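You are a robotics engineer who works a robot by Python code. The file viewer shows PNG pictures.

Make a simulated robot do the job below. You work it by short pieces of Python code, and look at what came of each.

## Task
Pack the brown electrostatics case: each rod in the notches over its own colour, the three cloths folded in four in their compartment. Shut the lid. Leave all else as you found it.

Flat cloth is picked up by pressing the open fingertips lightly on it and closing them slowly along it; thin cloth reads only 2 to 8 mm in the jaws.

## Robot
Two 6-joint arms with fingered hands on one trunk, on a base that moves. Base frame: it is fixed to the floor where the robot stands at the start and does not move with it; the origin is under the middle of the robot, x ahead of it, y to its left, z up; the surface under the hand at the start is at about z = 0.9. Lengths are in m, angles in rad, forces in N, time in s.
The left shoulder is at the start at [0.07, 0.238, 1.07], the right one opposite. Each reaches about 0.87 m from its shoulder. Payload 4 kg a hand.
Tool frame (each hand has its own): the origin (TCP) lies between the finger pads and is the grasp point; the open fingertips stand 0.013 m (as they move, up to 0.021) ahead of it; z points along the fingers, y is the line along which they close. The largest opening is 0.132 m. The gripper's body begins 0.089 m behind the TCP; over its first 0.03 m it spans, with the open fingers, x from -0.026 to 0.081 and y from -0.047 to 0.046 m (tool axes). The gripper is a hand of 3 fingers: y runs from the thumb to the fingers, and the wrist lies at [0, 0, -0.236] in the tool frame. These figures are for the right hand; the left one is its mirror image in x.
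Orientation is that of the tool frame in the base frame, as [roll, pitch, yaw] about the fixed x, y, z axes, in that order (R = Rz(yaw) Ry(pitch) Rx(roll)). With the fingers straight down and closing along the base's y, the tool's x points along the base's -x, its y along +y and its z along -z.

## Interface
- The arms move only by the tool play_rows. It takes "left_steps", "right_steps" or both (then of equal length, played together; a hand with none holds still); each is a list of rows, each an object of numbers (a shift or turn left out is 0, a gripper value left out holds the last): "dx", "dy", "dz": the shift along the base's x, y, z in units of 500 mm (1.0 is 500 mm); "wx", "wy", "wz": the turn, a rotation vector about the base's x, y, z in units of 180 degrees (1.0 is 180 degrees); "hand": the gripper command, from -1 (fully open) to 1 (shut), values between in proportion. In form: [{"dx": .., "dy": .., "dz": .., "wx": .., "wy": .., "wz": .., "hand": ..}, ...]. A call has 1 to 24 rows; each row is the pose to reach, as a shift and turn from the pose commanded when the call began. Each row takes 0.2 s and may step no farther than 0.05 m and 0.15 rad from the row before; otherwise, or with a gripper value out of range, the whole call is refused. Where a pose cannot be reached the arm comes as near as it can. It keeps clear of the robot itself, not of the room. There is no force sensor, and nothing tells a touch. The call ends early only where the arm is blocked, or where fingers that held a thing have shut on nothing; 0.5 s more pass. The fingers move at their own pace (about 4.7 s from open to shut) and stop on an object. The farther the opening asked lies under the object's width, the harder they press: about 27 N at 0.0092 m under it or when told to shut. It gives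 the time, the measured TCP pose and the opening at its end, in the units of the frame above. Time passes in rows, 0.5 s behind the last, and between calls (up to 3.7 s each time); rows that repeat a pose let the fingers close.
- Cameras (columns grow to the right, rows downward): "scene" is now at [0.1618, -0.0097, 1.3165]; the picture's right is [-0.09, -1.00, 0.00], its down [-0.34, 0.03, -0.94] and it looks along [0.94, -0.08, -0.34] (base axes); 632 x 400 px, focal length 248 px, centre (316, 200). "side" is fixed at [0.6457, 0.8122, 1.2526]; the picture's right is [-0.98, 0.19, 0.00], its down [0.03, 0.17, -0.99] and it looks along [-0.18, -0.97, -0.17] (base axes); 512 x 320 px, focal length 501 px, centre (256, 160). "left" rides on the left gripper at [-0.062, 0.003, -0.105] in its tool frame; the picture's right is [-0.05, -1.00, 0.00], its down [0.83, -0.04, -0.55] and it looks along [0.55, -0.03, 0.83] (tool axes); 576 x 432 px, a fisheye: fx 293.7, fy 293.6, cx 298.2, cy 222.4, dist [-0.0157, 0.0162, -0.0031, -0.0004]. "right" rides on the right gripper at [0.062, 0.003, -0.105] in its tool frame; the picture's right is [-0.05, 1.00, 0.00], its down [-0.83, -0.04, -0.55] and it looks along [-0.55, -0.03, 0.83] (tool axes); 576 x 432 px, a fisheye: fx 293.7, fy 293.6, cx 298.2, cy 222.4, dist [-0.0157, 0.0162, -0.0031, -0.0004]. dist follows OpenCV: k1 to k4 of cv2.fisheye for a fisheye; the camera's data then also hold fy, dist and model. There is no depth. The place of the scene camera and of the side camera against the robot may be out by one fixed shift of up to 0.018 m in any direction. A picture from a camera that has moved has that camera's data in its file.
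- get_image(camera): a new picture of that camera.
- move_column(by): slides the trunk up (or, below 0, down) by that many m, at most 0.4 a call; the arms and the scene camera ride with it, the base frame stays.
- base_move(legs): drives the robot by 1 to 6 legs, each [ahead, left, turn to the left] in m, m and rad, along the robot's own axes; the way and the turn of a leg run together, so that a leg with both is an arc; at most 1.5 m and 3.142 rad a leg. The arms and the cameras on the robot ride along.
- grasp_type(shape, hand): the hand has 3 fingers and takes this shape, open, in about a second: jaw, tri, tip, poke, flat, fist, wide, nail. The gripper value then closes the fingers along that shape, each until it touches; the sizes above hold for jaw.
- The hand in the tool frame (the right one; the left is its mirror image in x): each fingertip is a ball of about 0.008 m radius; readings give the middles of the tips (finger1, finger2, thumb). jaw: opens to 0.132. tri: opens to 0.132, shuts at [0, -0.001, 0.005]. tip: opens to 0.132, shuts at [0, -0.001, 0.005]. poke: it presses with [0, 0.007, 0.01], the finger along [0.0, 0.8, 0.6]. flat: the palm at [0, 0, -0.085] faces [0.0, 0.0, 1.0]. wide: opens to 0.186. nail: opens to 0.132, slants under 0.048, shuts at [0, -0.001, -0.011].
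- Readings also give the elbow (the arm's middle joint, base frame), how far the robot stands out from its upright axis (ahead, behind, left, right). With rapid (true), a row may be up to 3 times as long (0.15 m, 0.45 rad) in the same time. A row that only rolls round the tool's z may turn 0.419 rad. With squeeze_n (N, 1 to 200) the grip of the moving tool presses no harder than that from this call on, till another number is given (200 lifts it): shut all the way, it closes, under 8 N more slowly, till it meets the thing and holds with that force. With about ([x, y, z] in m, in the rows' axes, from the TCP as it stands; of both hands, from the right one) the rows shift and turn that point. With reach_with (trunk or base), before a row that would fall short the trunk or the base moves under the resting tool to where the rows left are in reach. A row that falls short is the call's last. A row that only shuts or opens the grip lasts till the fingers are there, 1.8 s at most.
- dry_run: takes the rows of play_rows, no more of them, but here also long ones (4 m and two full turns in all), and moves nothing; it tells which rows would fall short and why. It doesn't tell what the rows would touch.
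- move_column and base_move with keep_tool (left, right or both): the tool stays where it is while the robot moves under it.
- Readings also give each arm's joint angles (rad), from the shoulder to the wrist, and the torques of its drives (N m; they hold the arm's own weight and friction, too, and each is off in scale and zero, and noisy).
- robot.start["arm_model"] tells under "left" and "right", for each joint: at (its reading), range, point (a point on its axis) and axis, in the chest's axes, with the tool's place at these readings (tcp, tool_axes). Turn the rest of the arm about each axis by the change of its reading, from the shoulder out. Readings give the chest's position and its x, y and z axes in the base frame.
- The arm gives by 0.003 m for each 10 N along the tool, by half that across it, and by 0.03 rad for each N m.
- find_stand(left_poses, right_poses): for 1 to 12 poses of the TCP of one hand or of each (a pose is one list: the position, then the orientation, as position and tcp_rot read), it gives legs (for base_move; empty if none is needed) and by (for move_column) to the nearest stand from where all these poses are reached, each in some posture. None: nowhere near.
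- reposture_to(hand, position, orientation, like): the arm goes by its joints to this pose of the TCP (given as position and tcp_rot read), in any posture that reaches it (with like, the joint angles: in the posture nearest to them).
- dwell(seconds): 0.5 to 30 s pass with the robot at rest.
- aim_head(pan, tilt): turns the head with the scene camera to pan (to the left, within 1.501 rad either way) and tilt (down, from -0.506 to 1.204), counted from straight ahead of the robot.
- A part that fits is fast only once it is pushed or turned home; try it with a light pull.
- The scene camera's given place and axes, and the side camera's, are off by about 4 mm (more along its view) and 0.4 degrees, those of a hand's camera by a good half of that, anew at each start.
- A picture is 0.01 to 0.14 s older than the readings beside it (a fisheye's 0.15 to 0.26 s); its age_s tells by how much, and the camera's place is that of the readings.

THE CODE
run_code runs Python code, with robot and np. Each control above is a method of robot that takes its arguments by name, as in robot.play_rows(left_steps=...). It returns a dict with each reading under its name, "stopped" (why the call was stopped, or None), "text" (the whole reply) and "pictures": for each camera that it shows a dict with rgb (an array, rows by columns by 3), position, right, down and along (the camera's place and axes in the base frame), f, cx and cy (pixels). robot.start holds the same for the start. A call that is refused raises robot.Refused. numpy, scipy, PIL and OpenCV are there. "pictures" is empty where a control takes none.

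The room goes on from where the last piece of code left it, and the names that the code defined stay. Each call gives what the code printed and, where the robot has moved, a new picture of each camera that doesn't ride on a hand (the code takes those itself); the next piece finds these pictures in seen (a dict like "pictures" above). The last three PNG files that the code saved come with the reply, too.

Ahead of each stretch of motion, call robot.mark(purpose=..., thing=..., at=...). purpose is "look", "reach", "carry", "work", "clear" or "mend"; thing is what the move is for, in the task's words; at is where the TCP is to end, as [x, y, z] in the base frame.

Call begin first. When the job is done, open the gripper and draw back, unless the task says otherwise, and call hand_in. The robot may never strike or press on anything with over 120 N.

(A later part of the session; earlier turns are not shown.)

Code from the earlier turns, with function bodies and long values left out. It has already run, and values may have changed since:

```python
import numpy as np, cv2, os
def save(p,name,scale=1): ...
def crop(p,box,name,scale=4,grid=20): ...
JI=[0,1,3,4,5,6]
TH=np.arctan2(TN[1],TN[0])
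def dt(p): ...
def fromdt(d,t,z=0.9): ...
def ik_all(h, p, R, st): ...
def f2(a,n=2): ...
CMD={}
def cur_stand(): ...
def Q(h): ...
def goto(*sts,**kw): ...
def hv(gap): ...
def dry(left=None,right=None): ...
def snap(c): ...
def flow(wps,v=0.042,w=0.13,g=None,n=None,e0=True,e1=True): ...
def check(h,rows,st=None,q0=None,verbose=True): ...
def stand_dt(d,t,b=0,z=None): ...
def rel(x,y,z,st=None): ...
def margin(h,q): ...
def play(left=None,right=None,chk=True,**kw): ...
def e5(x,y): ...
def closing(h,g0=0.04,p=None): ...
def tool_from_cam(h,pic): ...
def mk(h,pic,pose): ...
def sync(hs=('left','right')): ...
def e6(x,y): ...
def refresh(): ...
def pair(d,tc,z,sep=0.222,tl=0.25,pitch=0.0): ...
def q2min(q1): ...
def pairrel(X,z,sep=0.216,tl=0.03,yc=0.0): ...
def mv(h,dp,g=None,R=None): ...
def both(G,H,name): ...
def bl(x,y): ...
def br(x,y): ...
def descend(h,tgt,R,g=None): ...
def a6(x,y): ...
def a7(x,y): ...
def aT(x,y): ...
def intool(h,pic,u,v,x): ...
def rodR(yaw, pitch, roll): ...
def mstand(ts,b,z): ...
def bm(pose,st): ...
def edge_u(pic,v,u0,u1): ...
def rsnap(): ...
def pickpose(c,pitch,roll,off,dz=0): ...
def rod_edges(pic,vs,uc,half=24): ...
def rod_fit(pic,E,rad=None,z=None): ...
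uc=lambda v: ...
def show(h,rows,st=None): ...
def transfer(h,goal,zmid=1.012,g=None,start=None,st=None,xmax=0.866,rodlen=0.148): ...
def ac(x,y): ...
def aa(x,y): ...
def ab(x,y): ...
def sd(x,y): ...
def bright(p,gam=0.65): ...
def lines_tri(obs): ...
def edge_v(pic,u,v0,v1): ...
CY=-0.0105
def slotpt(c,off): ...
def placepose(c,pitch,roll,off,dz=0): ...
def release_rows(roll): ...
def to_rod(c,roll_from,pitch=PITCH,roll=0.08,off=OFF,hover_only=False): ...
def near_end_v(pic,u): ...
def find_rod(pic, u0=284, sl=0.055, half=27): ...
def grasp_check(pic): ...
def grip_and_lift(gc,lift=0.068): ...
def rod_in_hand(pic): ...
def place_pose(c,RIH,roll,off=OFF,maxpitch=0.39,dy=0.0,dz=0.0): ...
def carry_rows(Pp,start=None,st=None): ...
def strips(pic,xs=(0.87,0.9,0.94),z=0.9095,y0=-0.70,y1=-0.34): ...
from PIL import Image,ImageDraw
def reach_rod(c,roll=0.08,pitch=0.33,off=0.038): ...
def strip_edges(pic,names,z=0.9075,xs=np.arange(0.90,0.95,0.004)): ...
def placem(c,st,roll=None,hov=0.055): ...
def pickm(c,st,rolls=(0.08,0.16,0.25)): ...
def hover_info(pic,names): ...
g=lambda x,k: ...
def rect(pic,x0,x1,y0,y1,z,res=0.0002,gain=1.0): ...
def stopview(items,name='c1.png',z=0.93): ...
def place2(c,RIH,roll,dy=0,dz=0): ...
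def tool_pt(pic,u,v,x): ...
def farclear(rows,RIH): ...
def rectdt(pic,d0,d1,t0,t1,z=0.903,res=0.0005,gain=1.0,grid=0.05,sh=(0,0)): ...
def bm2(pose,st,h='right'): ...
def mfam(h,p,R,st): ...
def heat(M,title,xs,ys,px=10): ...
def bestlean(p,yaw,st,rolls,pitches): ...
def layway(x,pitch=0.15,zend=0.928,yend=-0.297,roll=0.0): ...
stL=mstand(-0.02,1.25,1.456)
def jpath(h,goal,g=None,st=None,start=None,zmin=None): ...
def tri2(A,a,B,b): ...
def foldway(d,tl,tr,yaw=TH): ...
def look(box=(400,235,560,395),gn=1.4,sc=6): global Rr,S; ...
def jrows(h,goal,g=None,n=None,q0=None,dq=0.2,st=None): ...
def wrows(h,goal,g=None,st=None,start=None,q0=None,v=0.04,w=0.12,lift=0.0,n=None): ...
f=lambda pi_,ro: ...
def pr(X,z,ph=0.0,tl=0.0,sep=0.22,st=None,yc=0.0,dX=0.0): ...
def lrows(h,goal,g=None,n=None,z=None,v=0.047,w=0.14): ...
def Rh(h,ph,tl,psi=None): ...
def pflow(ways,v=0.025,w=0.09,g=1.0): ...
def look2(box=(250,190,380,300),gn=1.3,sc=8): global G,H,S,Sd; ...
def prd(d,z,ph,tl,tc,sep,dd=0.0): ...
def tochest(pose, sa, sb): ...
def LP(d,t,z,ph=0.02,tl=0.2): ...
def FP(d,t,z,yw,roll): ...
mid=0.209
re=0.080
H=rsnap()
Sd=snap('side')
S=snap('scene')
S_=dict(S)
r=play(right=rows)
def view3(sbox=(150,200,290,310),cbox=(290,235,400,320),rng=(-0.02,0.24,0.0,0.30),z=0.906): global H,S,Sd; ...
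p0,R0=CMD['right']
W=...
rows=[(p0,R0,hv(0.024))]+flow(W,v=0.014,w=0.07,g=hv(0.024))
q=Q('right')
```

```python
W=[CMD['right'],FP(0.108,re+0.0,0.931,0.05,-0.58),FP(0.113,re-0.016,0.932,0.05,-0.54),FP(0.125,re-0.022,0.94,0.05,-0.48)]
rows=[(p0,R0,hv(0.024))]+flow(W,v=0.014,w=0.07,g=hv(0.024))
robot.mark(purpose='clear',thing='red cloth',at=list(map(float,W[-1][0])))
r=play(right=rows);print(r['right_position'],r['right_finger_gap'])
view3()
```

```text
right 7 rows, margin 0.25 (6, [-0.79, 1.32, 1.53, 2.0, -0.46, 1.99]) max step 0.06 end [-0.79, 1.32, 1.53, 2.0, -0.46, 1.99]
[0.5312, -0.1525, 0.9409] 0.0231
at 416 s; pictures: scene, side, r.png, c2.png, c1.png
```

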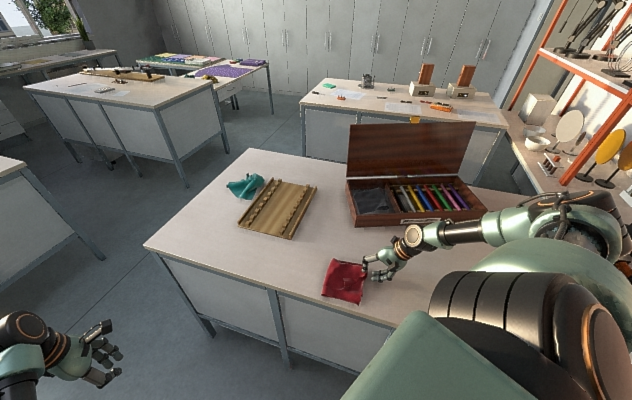

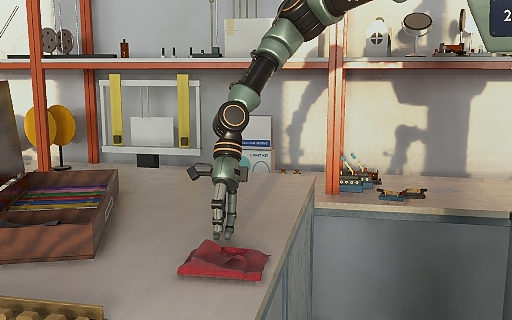

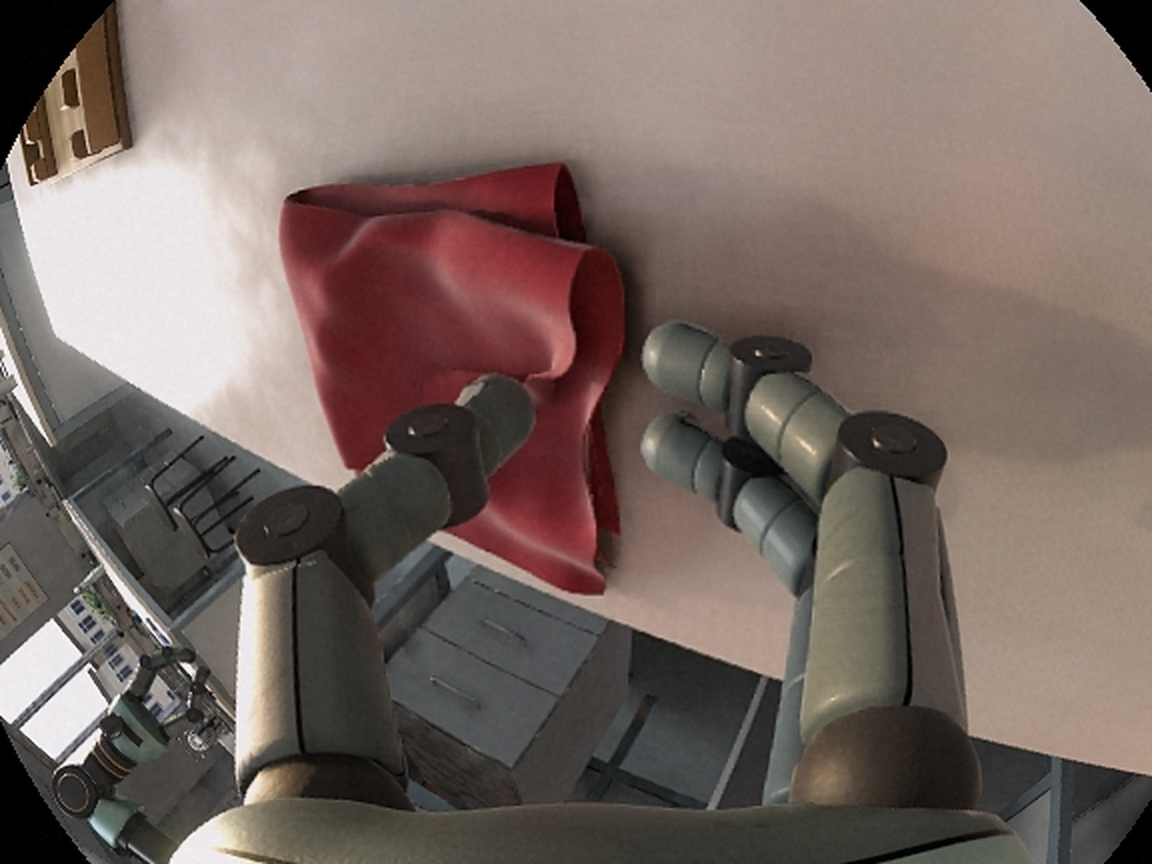

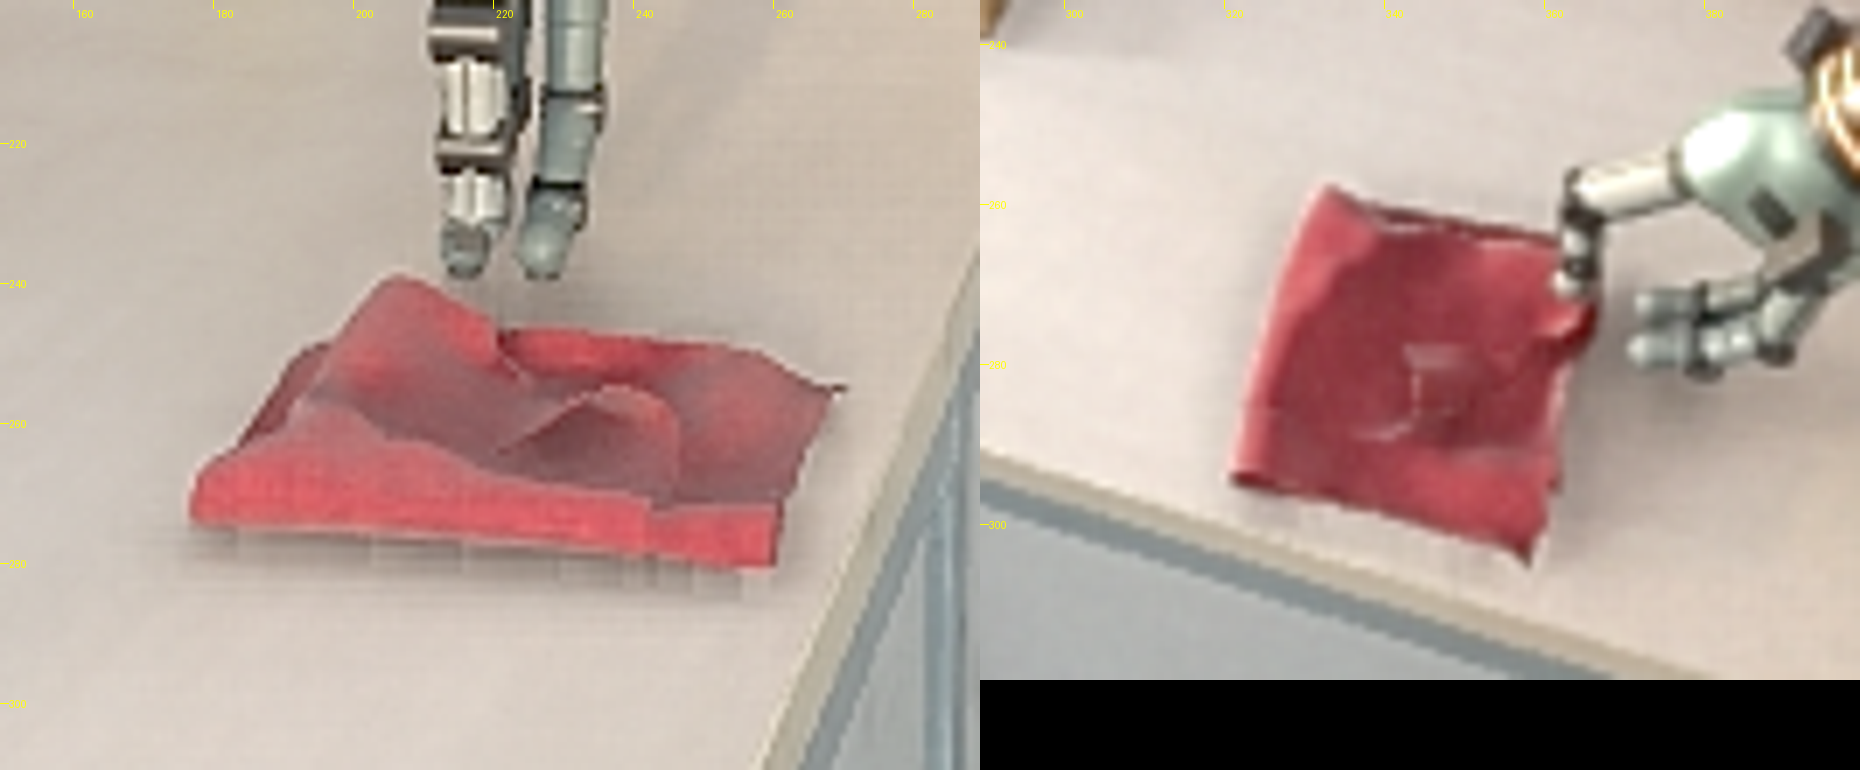

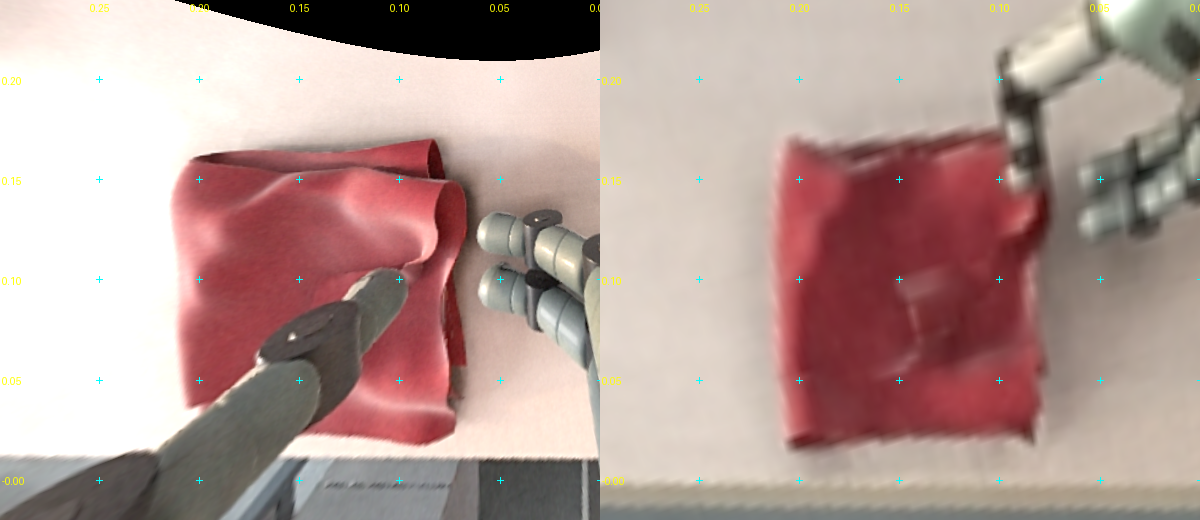

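```python
W1=[CMD['right'],FP(0.128,0.078,0.957,0.05,-0.48),FP(0.115,0.13,0.967,0.08,-0.3),FP(0.095,0.178,0.952,0.12,-0.12),FP(0.087,0.176,0.932,0.15,-0.08)]
W2=[W1[-1],FP(0.084,0.162,0.9262,0.15,-0.08),FP(0.074,0.135,0.9262,0.15,-0.08),FP(0.056,0.105,0.9262,0.15,-0.08),FP(0.04,0.08,0.9275,0.15,-0.08)]
W3=[W2[-1],FP(0.04,0.076,0.938,0.15,-0.08),FP(0.06,0.12,0.958,0.12,-0.05),FP(0.085,0.17,0.968,0.08,0.02)]
rows=flow(W1,v=0.026,w=0.1,g=hv(0.003),e1=False)+flow(W2,v=0.015,g=hv(0.003),e0=False,e1=False)+flow(W3,v=0.024,g=hv(0.026),e0=False)
q=Q('right')
for x in rows:
    s=ik_all('right',x[0],x[1],cur_stand())
    if not s: print('noik',f2(dt(x[0]),3),x[0][2]);continue
    q=min(s,key=lambda o:np.abs(o-q).max());print(f2(dt(x[0]),3),round(x[0][2],3),f2(q[JI]),round(margin('right',q),2))
```

```text
[0.127, 0.067] 0.949 [-0.8, 1.37, 1.55, 2.04, -0.44, 2.01] 0.2
[0.127, 0.086] 0.96 [-0.74, 1.37, 1.59, 1.88, -0.48, 2.17] 0.2
[0.122, 0.11] 0.965 [-0.54, 1.23, 1.63, 1.48, -0.73, 2.45] 0.34
[0.114, 0.133] 0.967 [-0.34, 1.07, 1.65, 1.21, -1.03, 2.55] 0.45
[0.104, 0.156] 0.964 [-0.17, 0.9, 1.64, 1.01, -1.26, 2.57] 0.43
[0.096, 0.177] 0.954 [-0.04, 0.73, 1.6, 0.81, -1.45, 2.53] 0.47
[0.087, 0.176] 0.932 [-0.01, 0.64, 1.55, 0.69, -1.48, 2.47] 0.52
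[0.085, 0.164] 0.926 [-0.05, 0.67, 1.57, 0.72, -1.45, 2.48] 0.53
[0.081, 0.151] 0.926 [-0.11, 0.71, 1.6, 0.75, -1.42, 2.5] 0.5
[0.075, 0.138] 0.926 [-0.16, 0.74, 1.64, 0.78, -1.39, 2.52] 0.48
[0.069, 0.126] 0.926 [-0.22, 0.78, 1.68, 0.81, -1.36, 2.55] 0.45
[0.062, 0.114] 0.926 [-0.28, 0.82, 1.72, 0.84, -1.33, 2.58] 0.42
[0.055, 0.103] 0.926 [-0.34, 0.86, 1.76, 0.86, -1.28, 2.62] 0.39
[0.047, 0.091] 0.927 [-0.41, 0.91, 1.79, 0.89, -1.24, 2.65] 0.35
[0.04, 0.08] 0.928 [-0.47, 0.96, 1.83, 0.91, -1.19, 2.69] 0.31
[0.043, 0.083] 0.946 [-0.49, 1.04, 1.87, 0.96, -1.18, 2.75] 0.25
[0.052, 0.102] 0.953 [-0.37, 0.96, 1.84, 0.92, -1.3, 2.72] 0.28
[0.061, 0.122] 0.959 [-0.25, 0.87, 1.8, 0.86, -1.42, 2.68] 0.32
[0.071, 0.142] 0.964 [-0.14, 0.78, 1.74, 0.78, -1.54, 2.65] 0.35
[0.08, 0.16] 0.967 [-0.03, 0.7, 1.68, 0.7, -1.63, 2.61] 0.38
[0.085, 0.17] 0.968 [0.03, 0.65, 1.63, 0.65, -1.67, 2.59] 0.34
at 416 s; pictures: none, as the robot has not moved
```

```python
rows=flow(W1,v=0.026,w=0.1,g=1.0,e1=False)+flow(W2,v=0.015,g=1.0,e0=False,e1=False)
r3=flow(W3,v=0.024,g=hv(0.026),e0=False);r3[0]=(r3[0][0],r3[0][1],1.0)
robot.mark(purpose='work',thing='red cloth (lay the corner flat)',at=list(map(float,W2[-1][0])))
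r=play(right=rows+r3);print(r['right_position'],r['right_finger_gap'])
view3()
```

```text
right 21 rows, margin 0.2 (0, [-0.8, 1.37, 1.55, 2.04, -0.44, 2.01]) max step 0.4 end [0.03, 0.65, 1.63, 0.65, -1.67, 2.59]
[0.5364, -0.0341, 0.9688] 0.0257
at 420 s; pictures: scene, side, r.png, c2.png, c1.png
```

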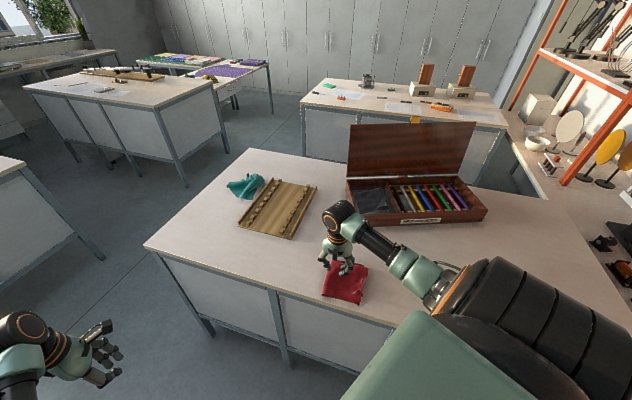

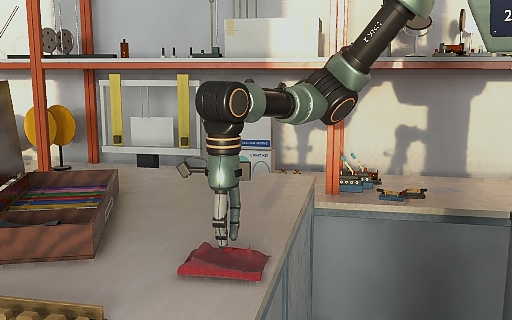

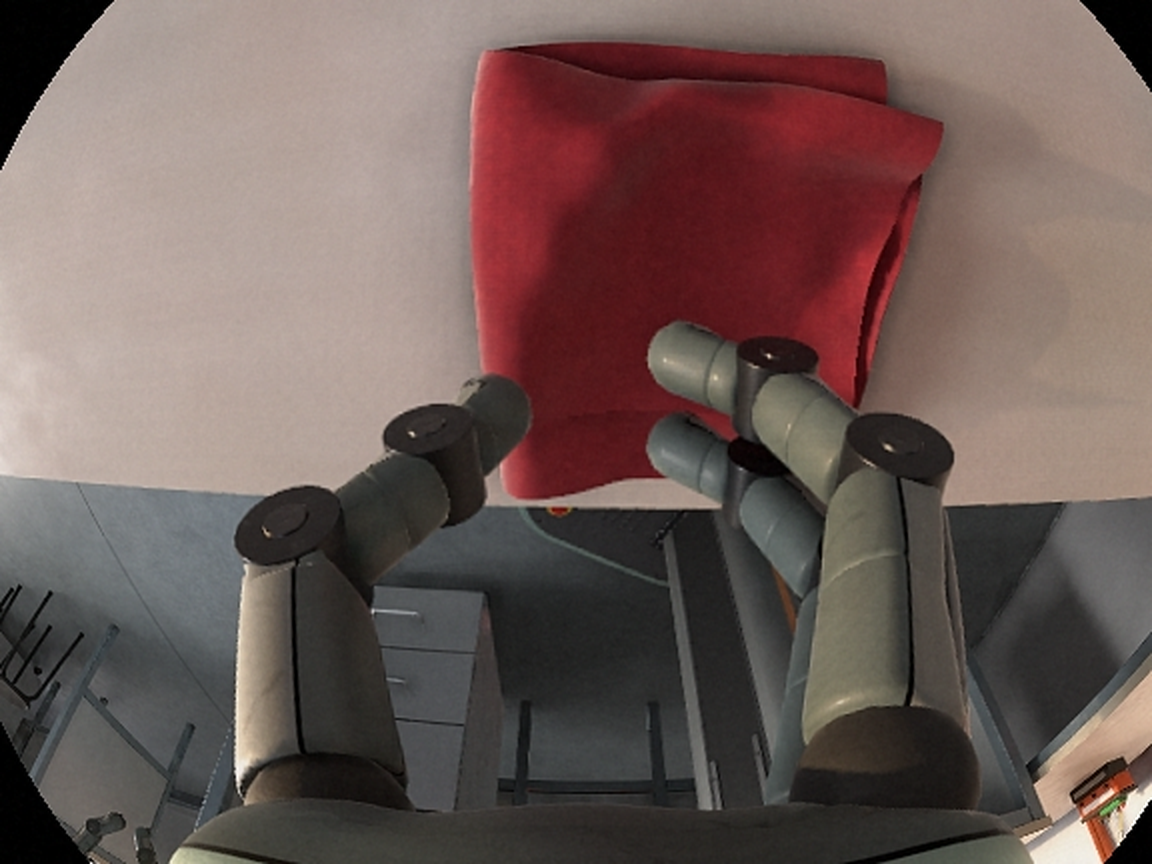

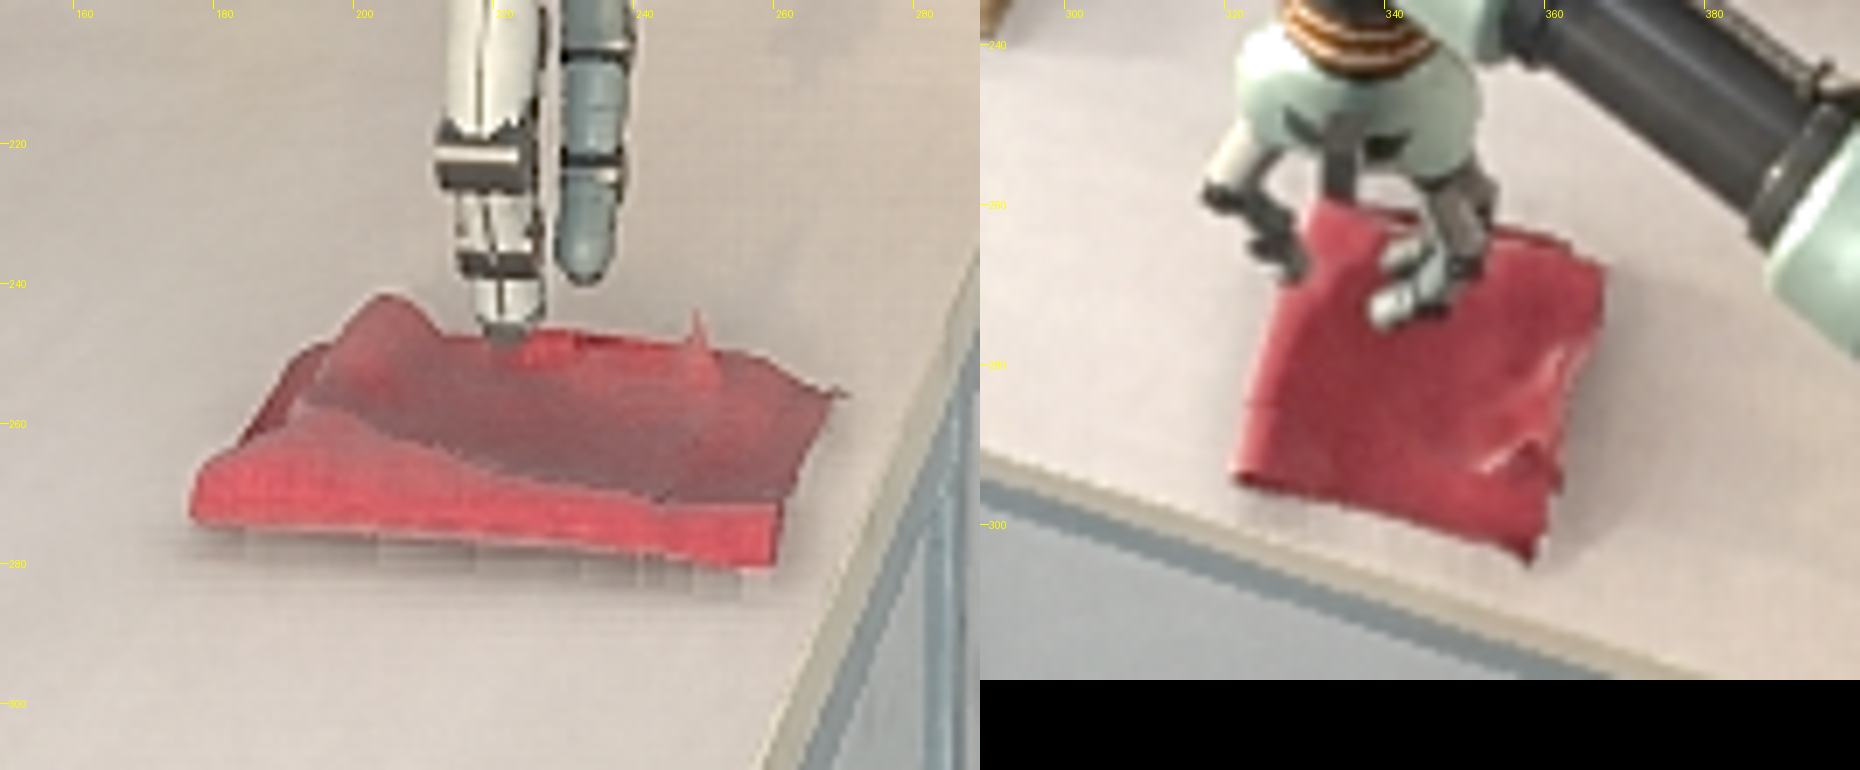

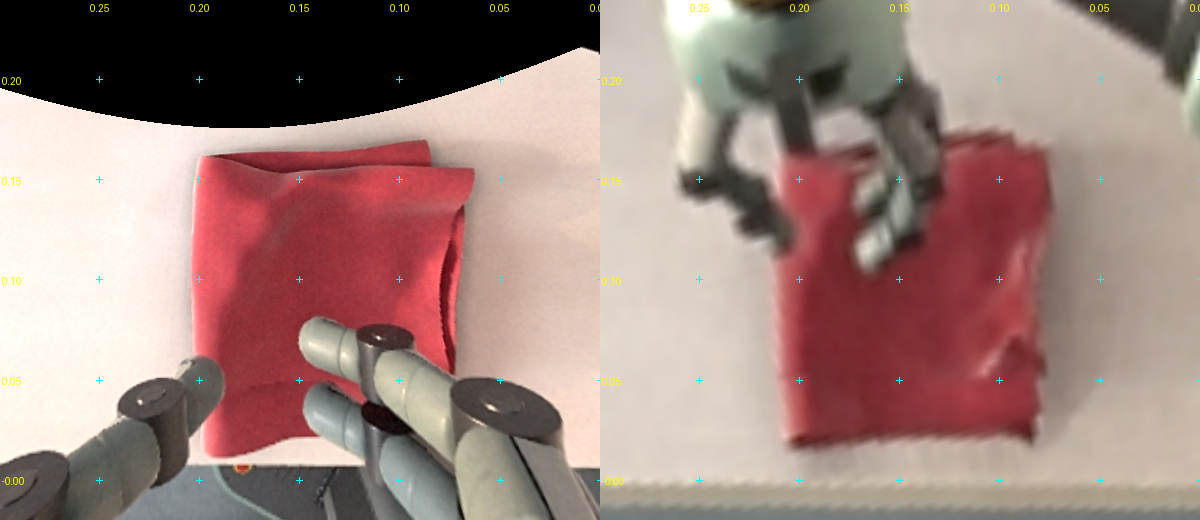

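```python
Rp=rodR(TH+0.03,0,0.08)[0];tg=fromdt(0.097,0.1925,0.9128)
yv=Rp[:,1].copy();yv[2]=0;yv/=np.linalg.norm(yv)
robot.mark(purpose='reach',thing='red cloth (folded)',at=list(map(float,tg)))
rows=flow([CMD['right'],(tg+[0,0,0.032],Rp),(tg+[0,0,0.012],Rp)],v=0.022,g=hv(0.026),e1=False)+[(tg+[0,0,dz],Rp,hv(0.026)) for dz in(0.005,0.0015,0)]
r=play(right=rows,squeeze_n=11);print(r['right_position'],r['right_finger_gap'],r['right_fingertips'])
view3()
```

```text
right 7 rows, margin 0.3 (1, [0.14, 0.56, 1.51, 0.52, -1.71, 2.55]) max step 0.08 end [0.18, 0.48, 1.35, 0.43, -1.61, 2.5]
[0.556, -0.0172, 0.9159] 0.0258 [[0.0121, 0.0211, 0.0048], [-0.0115, 0.0212, 0.005], [0.0001, -0.0213, 0.0037]]
at 422 s; pictures: scene, side, r.png, c2.png, c1.png
```

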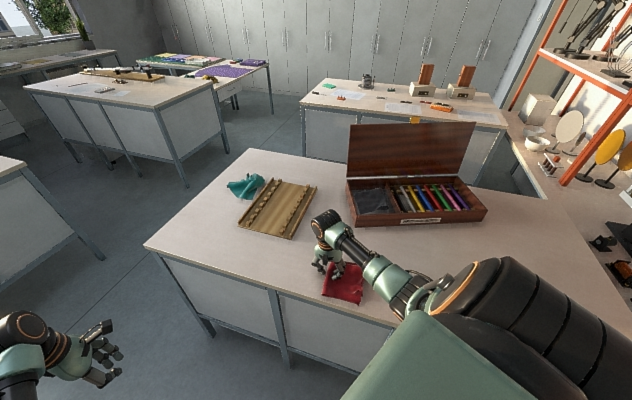

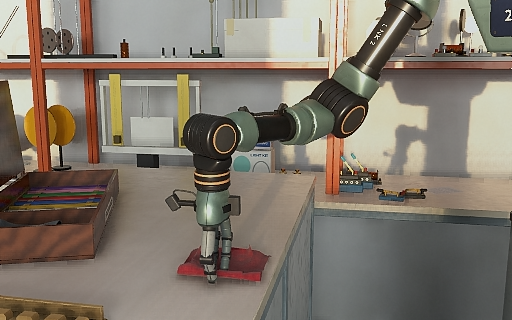

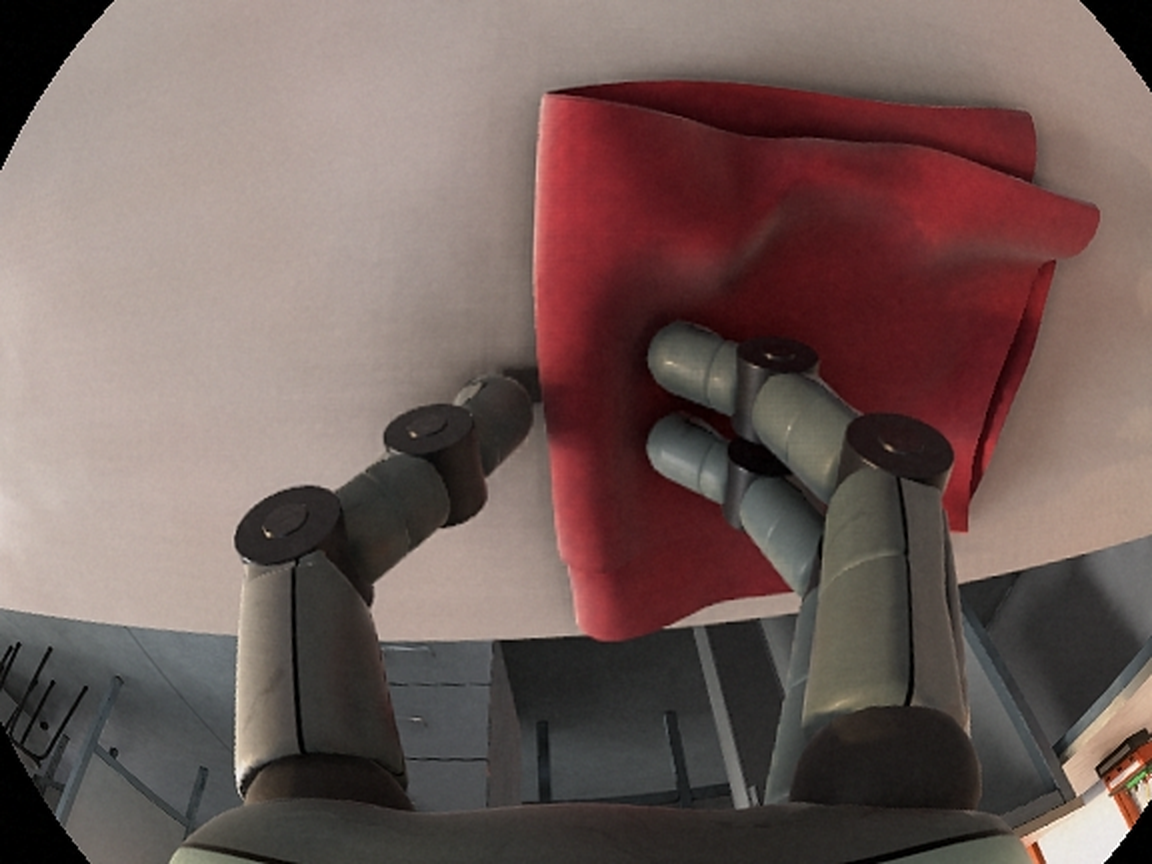

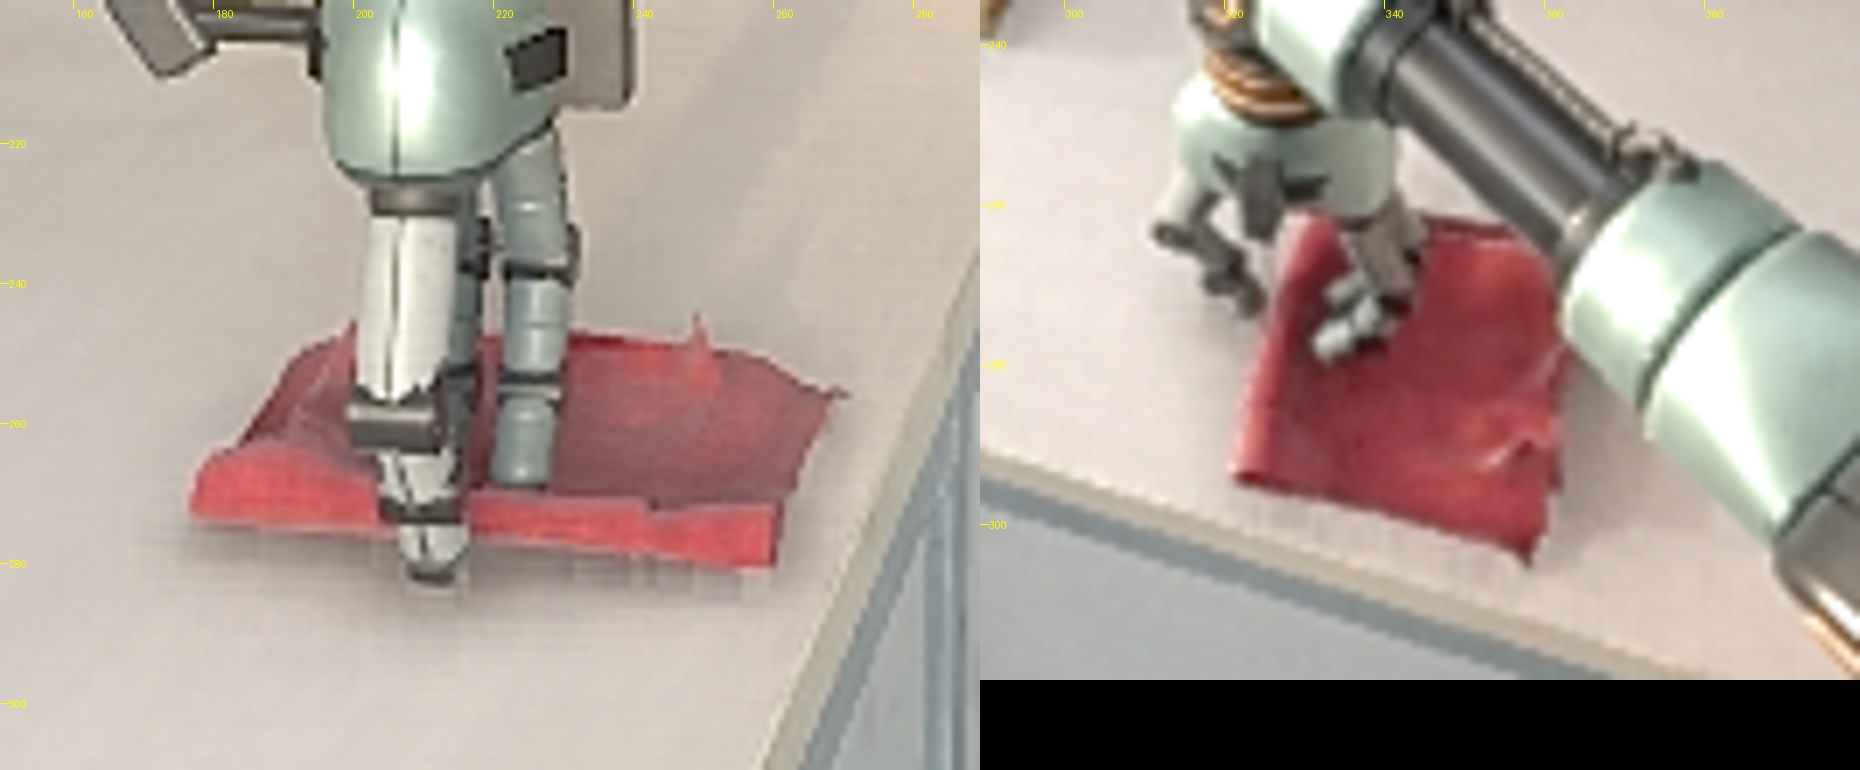

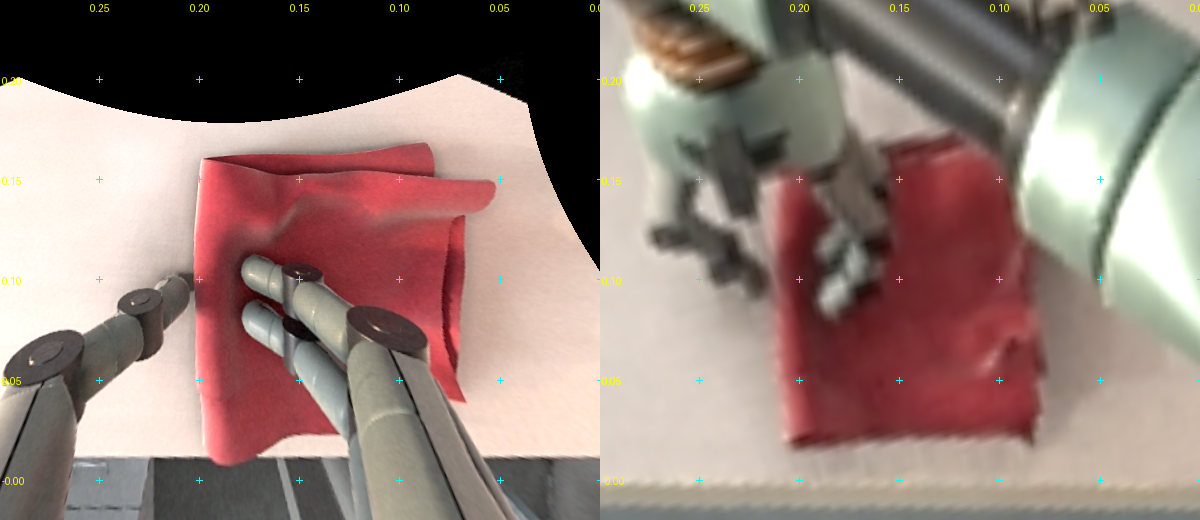

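```python
robot.mark(purpose='carry',thing='red cloth',at=[0.87,-0.299,0.94])
rows=[(tg+yv*(0.026-gp)/2,Rp,hv(gp)) for gp in (0.022,0.018,0.014,0.010)]+[(tg+yv*0.0105,Rp,1.0),(tg+yv*0.0105,Rp,1.0)]
p1=tg+yv*0.0105
up=[(p1,Rp),(p1+[0,0,0.02],Rp),FP(0.10,0.168,0.99,0.03,0.03),FP(0.108,0.15,1.04,0.03,0.0),FP(0.115,0.15,1.07,0.03,-0.03)]
print([round(bm2(w,cur_stand()),2) for w in up])
r=play(right=rows,squeeze_n=11);print(r['right_position'],r['right_finger_gap'],r['right_fingertips'])
r=play(right=[(p1+[0,0,0.006],Rp,1.0)]+flow([(p1+[0,0,0.006],Rp)]+up[1:],v=0.026,g=1.0),squeeze_n=15);print(r['right_position'],r['right_finger_gap'],r['right_fingertips'])
view3(sbox=(150,160,290,290),cbox=(290,220,400,320))
```

```text
[np.float64(0.4), np.float64(0.35), np.float64(0.3), np.float64(0.26), np.float64(0.21)]
right 6 rows, margin 0.4 (0, [0.17, 0.49, 1.35, 0.43, -1.61, 2.5]) max step 0.01 end [0.15, 0.51, 1.37, 0.45, -1.61, 2.5]
[0.5516, -0.0275, 0.9144] 0.0116 [[0.011, 0.0089, 0.0035], [-0.0114, 0.0113, 0.0039], [0.0004, -0.0084, 0.0008]]
right 9 rows, margin 0.21 (8, [-0.03, 1.05, 1.79, 1.06, -1.63, 2.79]) max step 0.11 end [-0.03, 1.05, 1.79, 1.06, -1.63, 2.79]
[0.5563, -0.0635, 1.0715] 0.0051 [[0.0122, 0.0074, 0.0034], [-0.0113, 0.0071, 0.0052], [0.0, -0.0059, 0.0016]]
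at 427 s; pictures: scene, side, r.png, c2.png, c1.png
```

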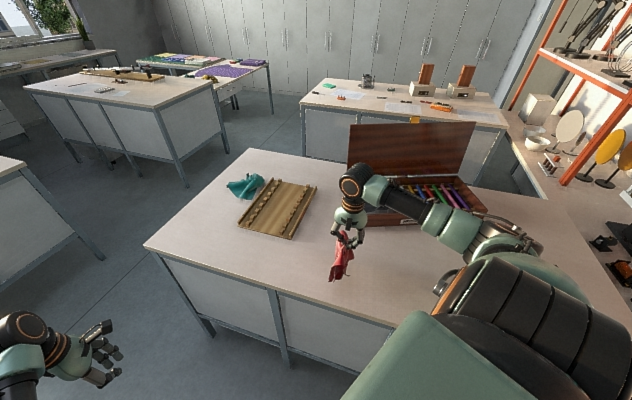

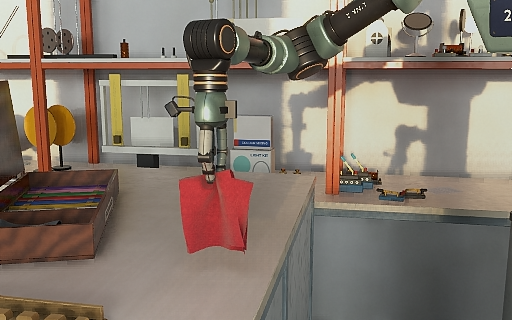

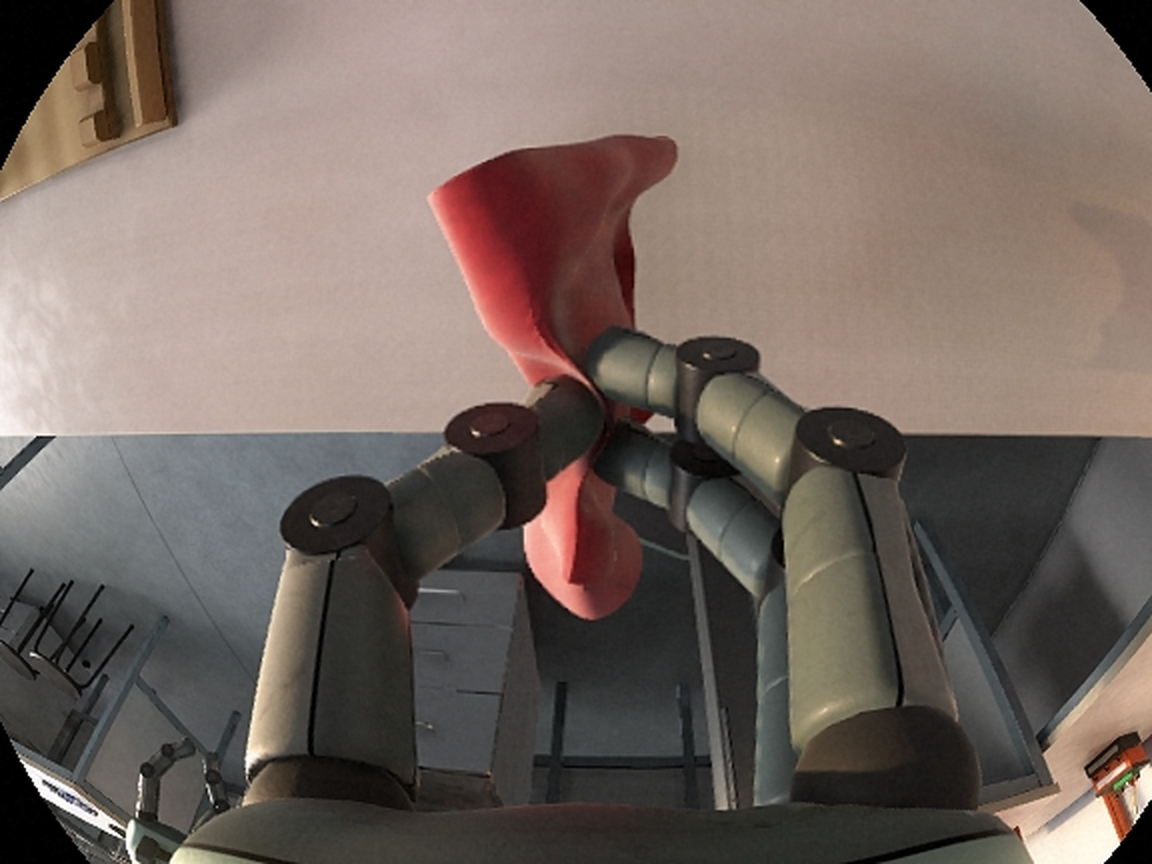

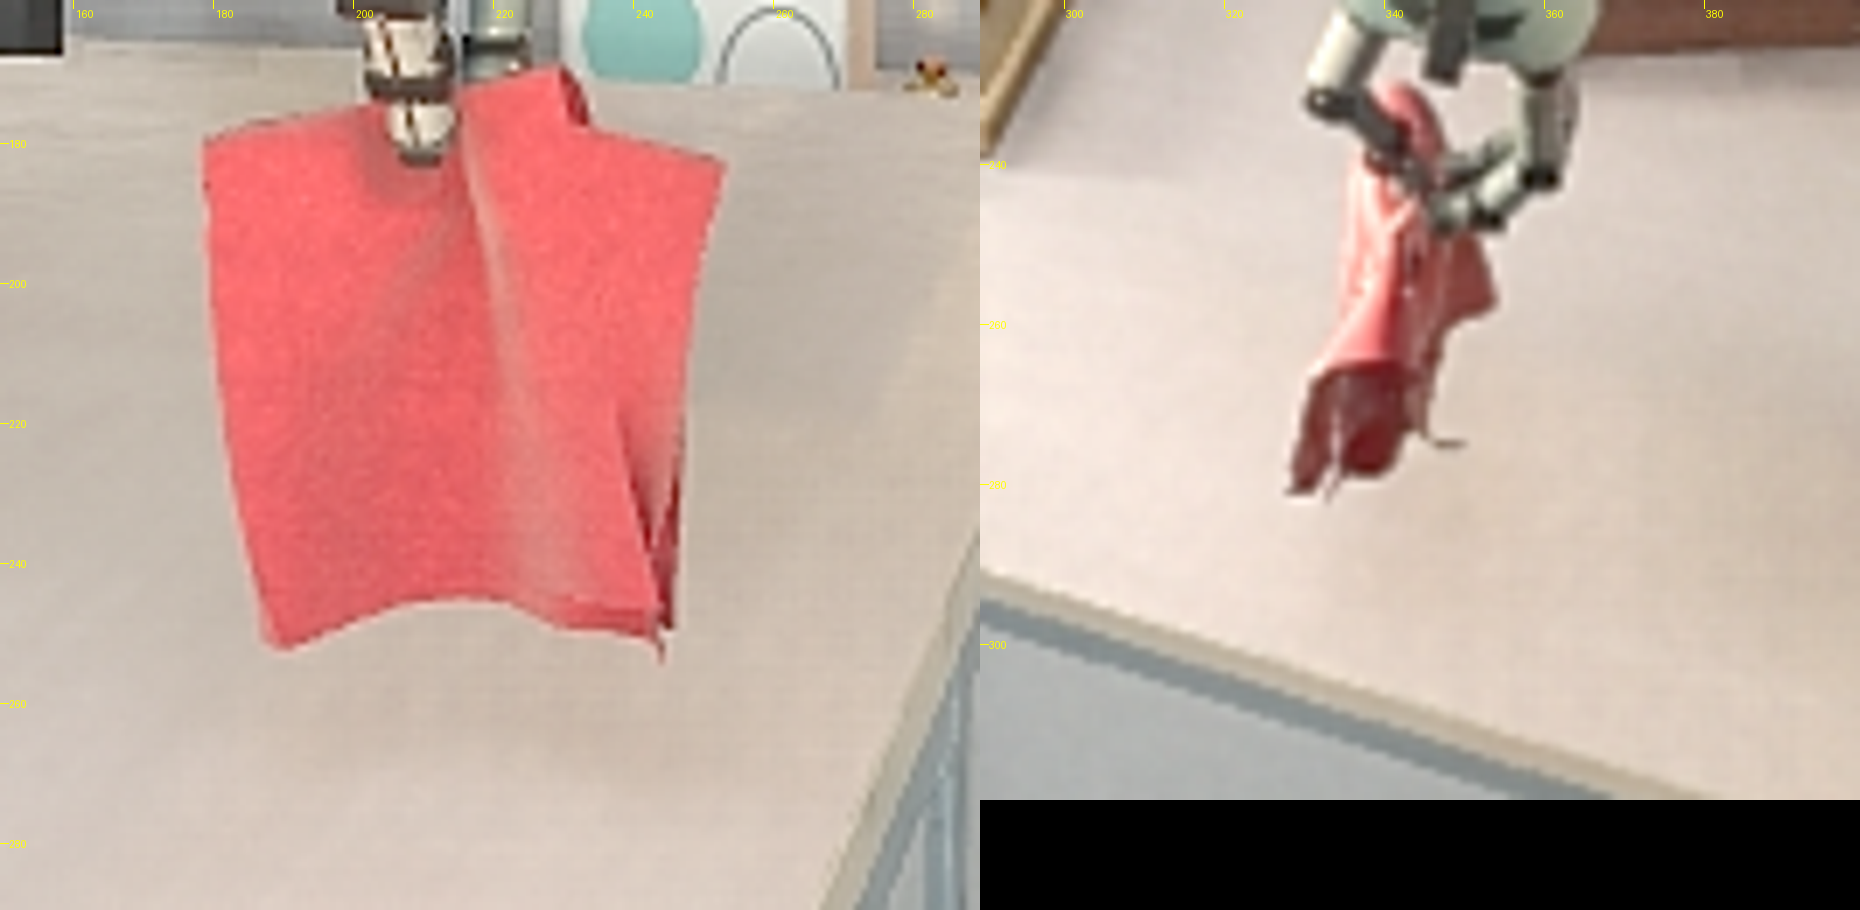

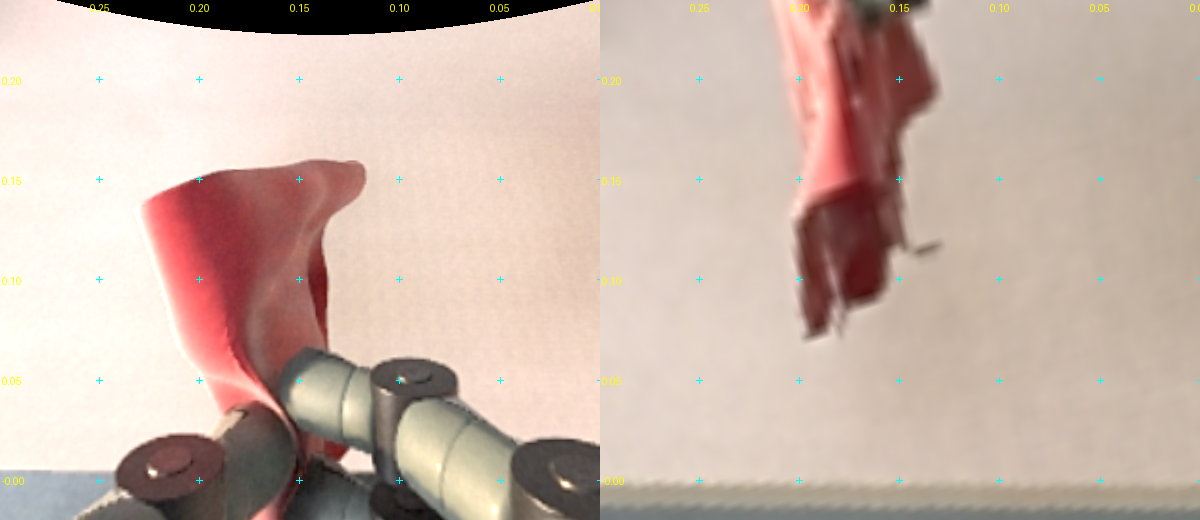

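```python
x=0.878
Rl=rodR(CY,0.15,-0.08)[0]
way=layway(x)[:3]+[(np.array([x,-0.255,0.976]),Rl),(np.array([x,-0.29,0.957]),Rl),(np.array([x,-0.299,0.944]),Rl)]
print([round(bm2(w,stL),2) for w in way])
pa=tochest(CMD['right'],cur_stand(),stL);print(pa[0])
robot.mark(purpose='carry',thing='red cloth',at=[x,-0.299,0.94])
r=goto(stL);print(r['stopped'],cur_stand(),r['right_finger_gap'])
sync()
rows=flow([CMD['right'],(np.array([0.83,-0.068,1.07]),rodR(CY-0.03,0.03,0)[0]),way[0]],v=0.03,w=0.1,g=1.0)
check('right',rows);print([f2(x_[0],3) for x_ in rows])
H=rsnap();save(H,'r.png',2)
```

```text
[np.float64(0.31), np.float64(0.48), np.float64(0.37), np.float64(0.29), np.float64(0.33), np.float64(0.39)]
[ 0.7633 -0.0591  1.07  ]
None (0.1323, -0.0672, np.float64(0.8565947913652168), 1.456) 0.0051
left sync shift [-0.0001, 0.002, 0.0001] 0.002
right sync shift [-0.0029, 0.0002, 0.0014] 0.0019
right 6 rows, margin 0.28 (0, [0.02, 1.01, 1.75, 1.03, -1.66, 2.73]) max step 0.13 end [0.33, 0.88, 1.32, 0.8, -1.7, 2.24]
[[0.774, -0.064, 1.071], [0.797, -0.065, 1.07], [0.822, -0.067, 1.07], [0.846, -0.071, 1.07], [0.867, -0.08, 1.07], [0.878, -0.085, 1.07]]
at 430 s; pictures: scene, side, r.png
```

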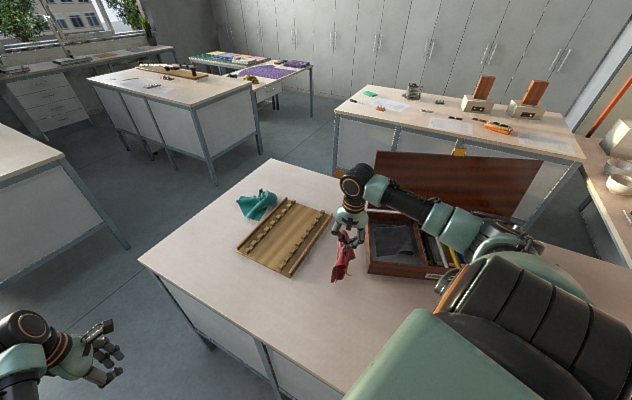

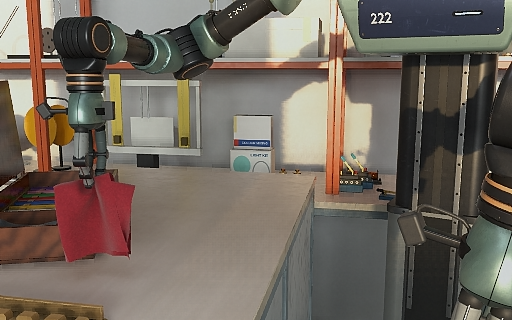

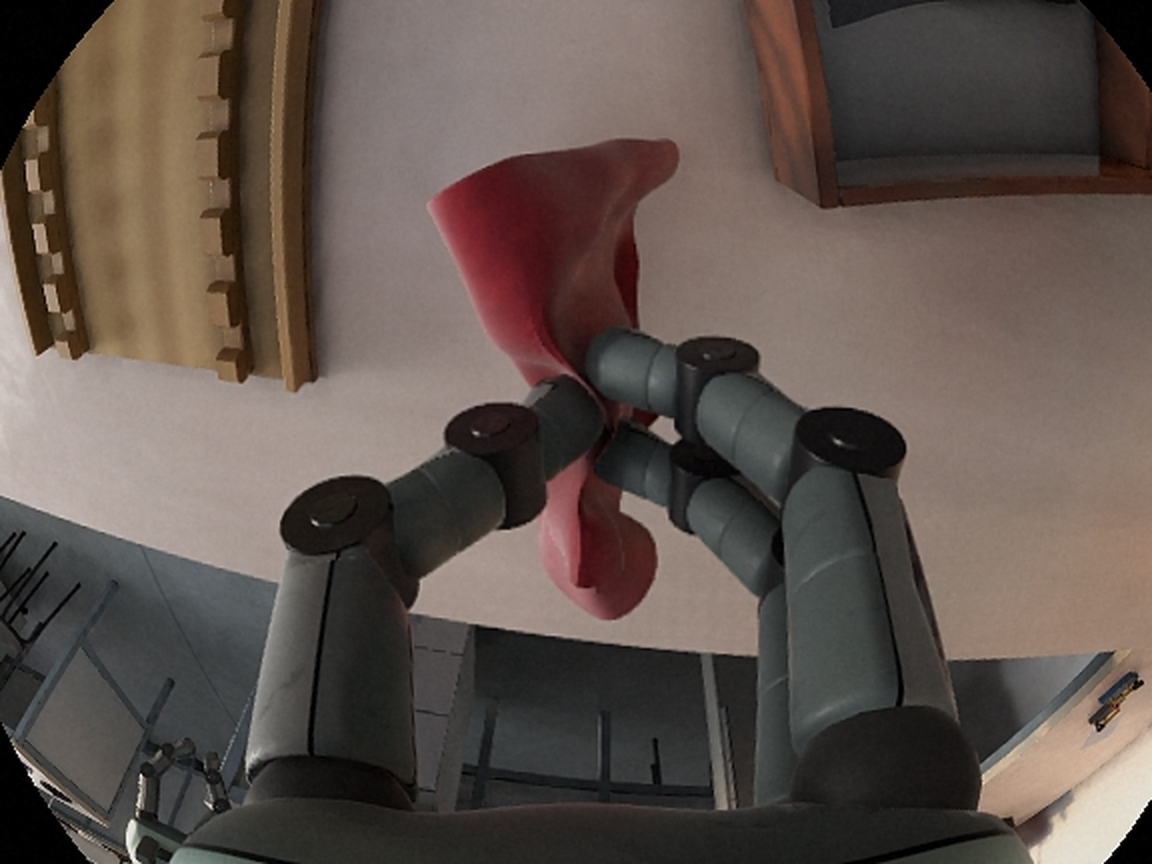

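```python
W=[CMD['right'],(np.array([0.83,-0.068,1.07]),rodR(CY-0.03,0.03,0)[0]),(np.array([0.872,-0.088,1.069]),way[0][1])]+way[1:5]
rows=flow(W,v=0.026,w=0.1,g=1.0)
r=play(right=rows);print(r['right_position'],r['right_finger_gap'])
H=rsnap();S_=dict(H);S_['rgb']=g(H['rgb'].astype(float),1.4);save(S_,'r.png',2)
S=snap('scene');S_=dict(S);S_['rgb']=g(S['rgb'].astype(float),1.4);crop(S_,(350,190,470,290),'c1.png',8,20)
Sd=snap('side');S_=dict(Sd);S_['rgb']=g(Sd['rgb'].astype(float),1.3);crop(S_,(0,130,140,270),'c2.png',6,20)
```

```text
right 15 rows, margin 0.28 (2, [0.18, 0.91, 1.56, 0.89, -1.73, 2.47]) max step 0.15 end [-0.4, 1.23, 1.12, 1.47, -0.9, 1.94]
[0.8794, -0.2898, 0.9564] 0.0051
at 434 s; pictures: scene, side, r.png, c1.png, c2.png
```

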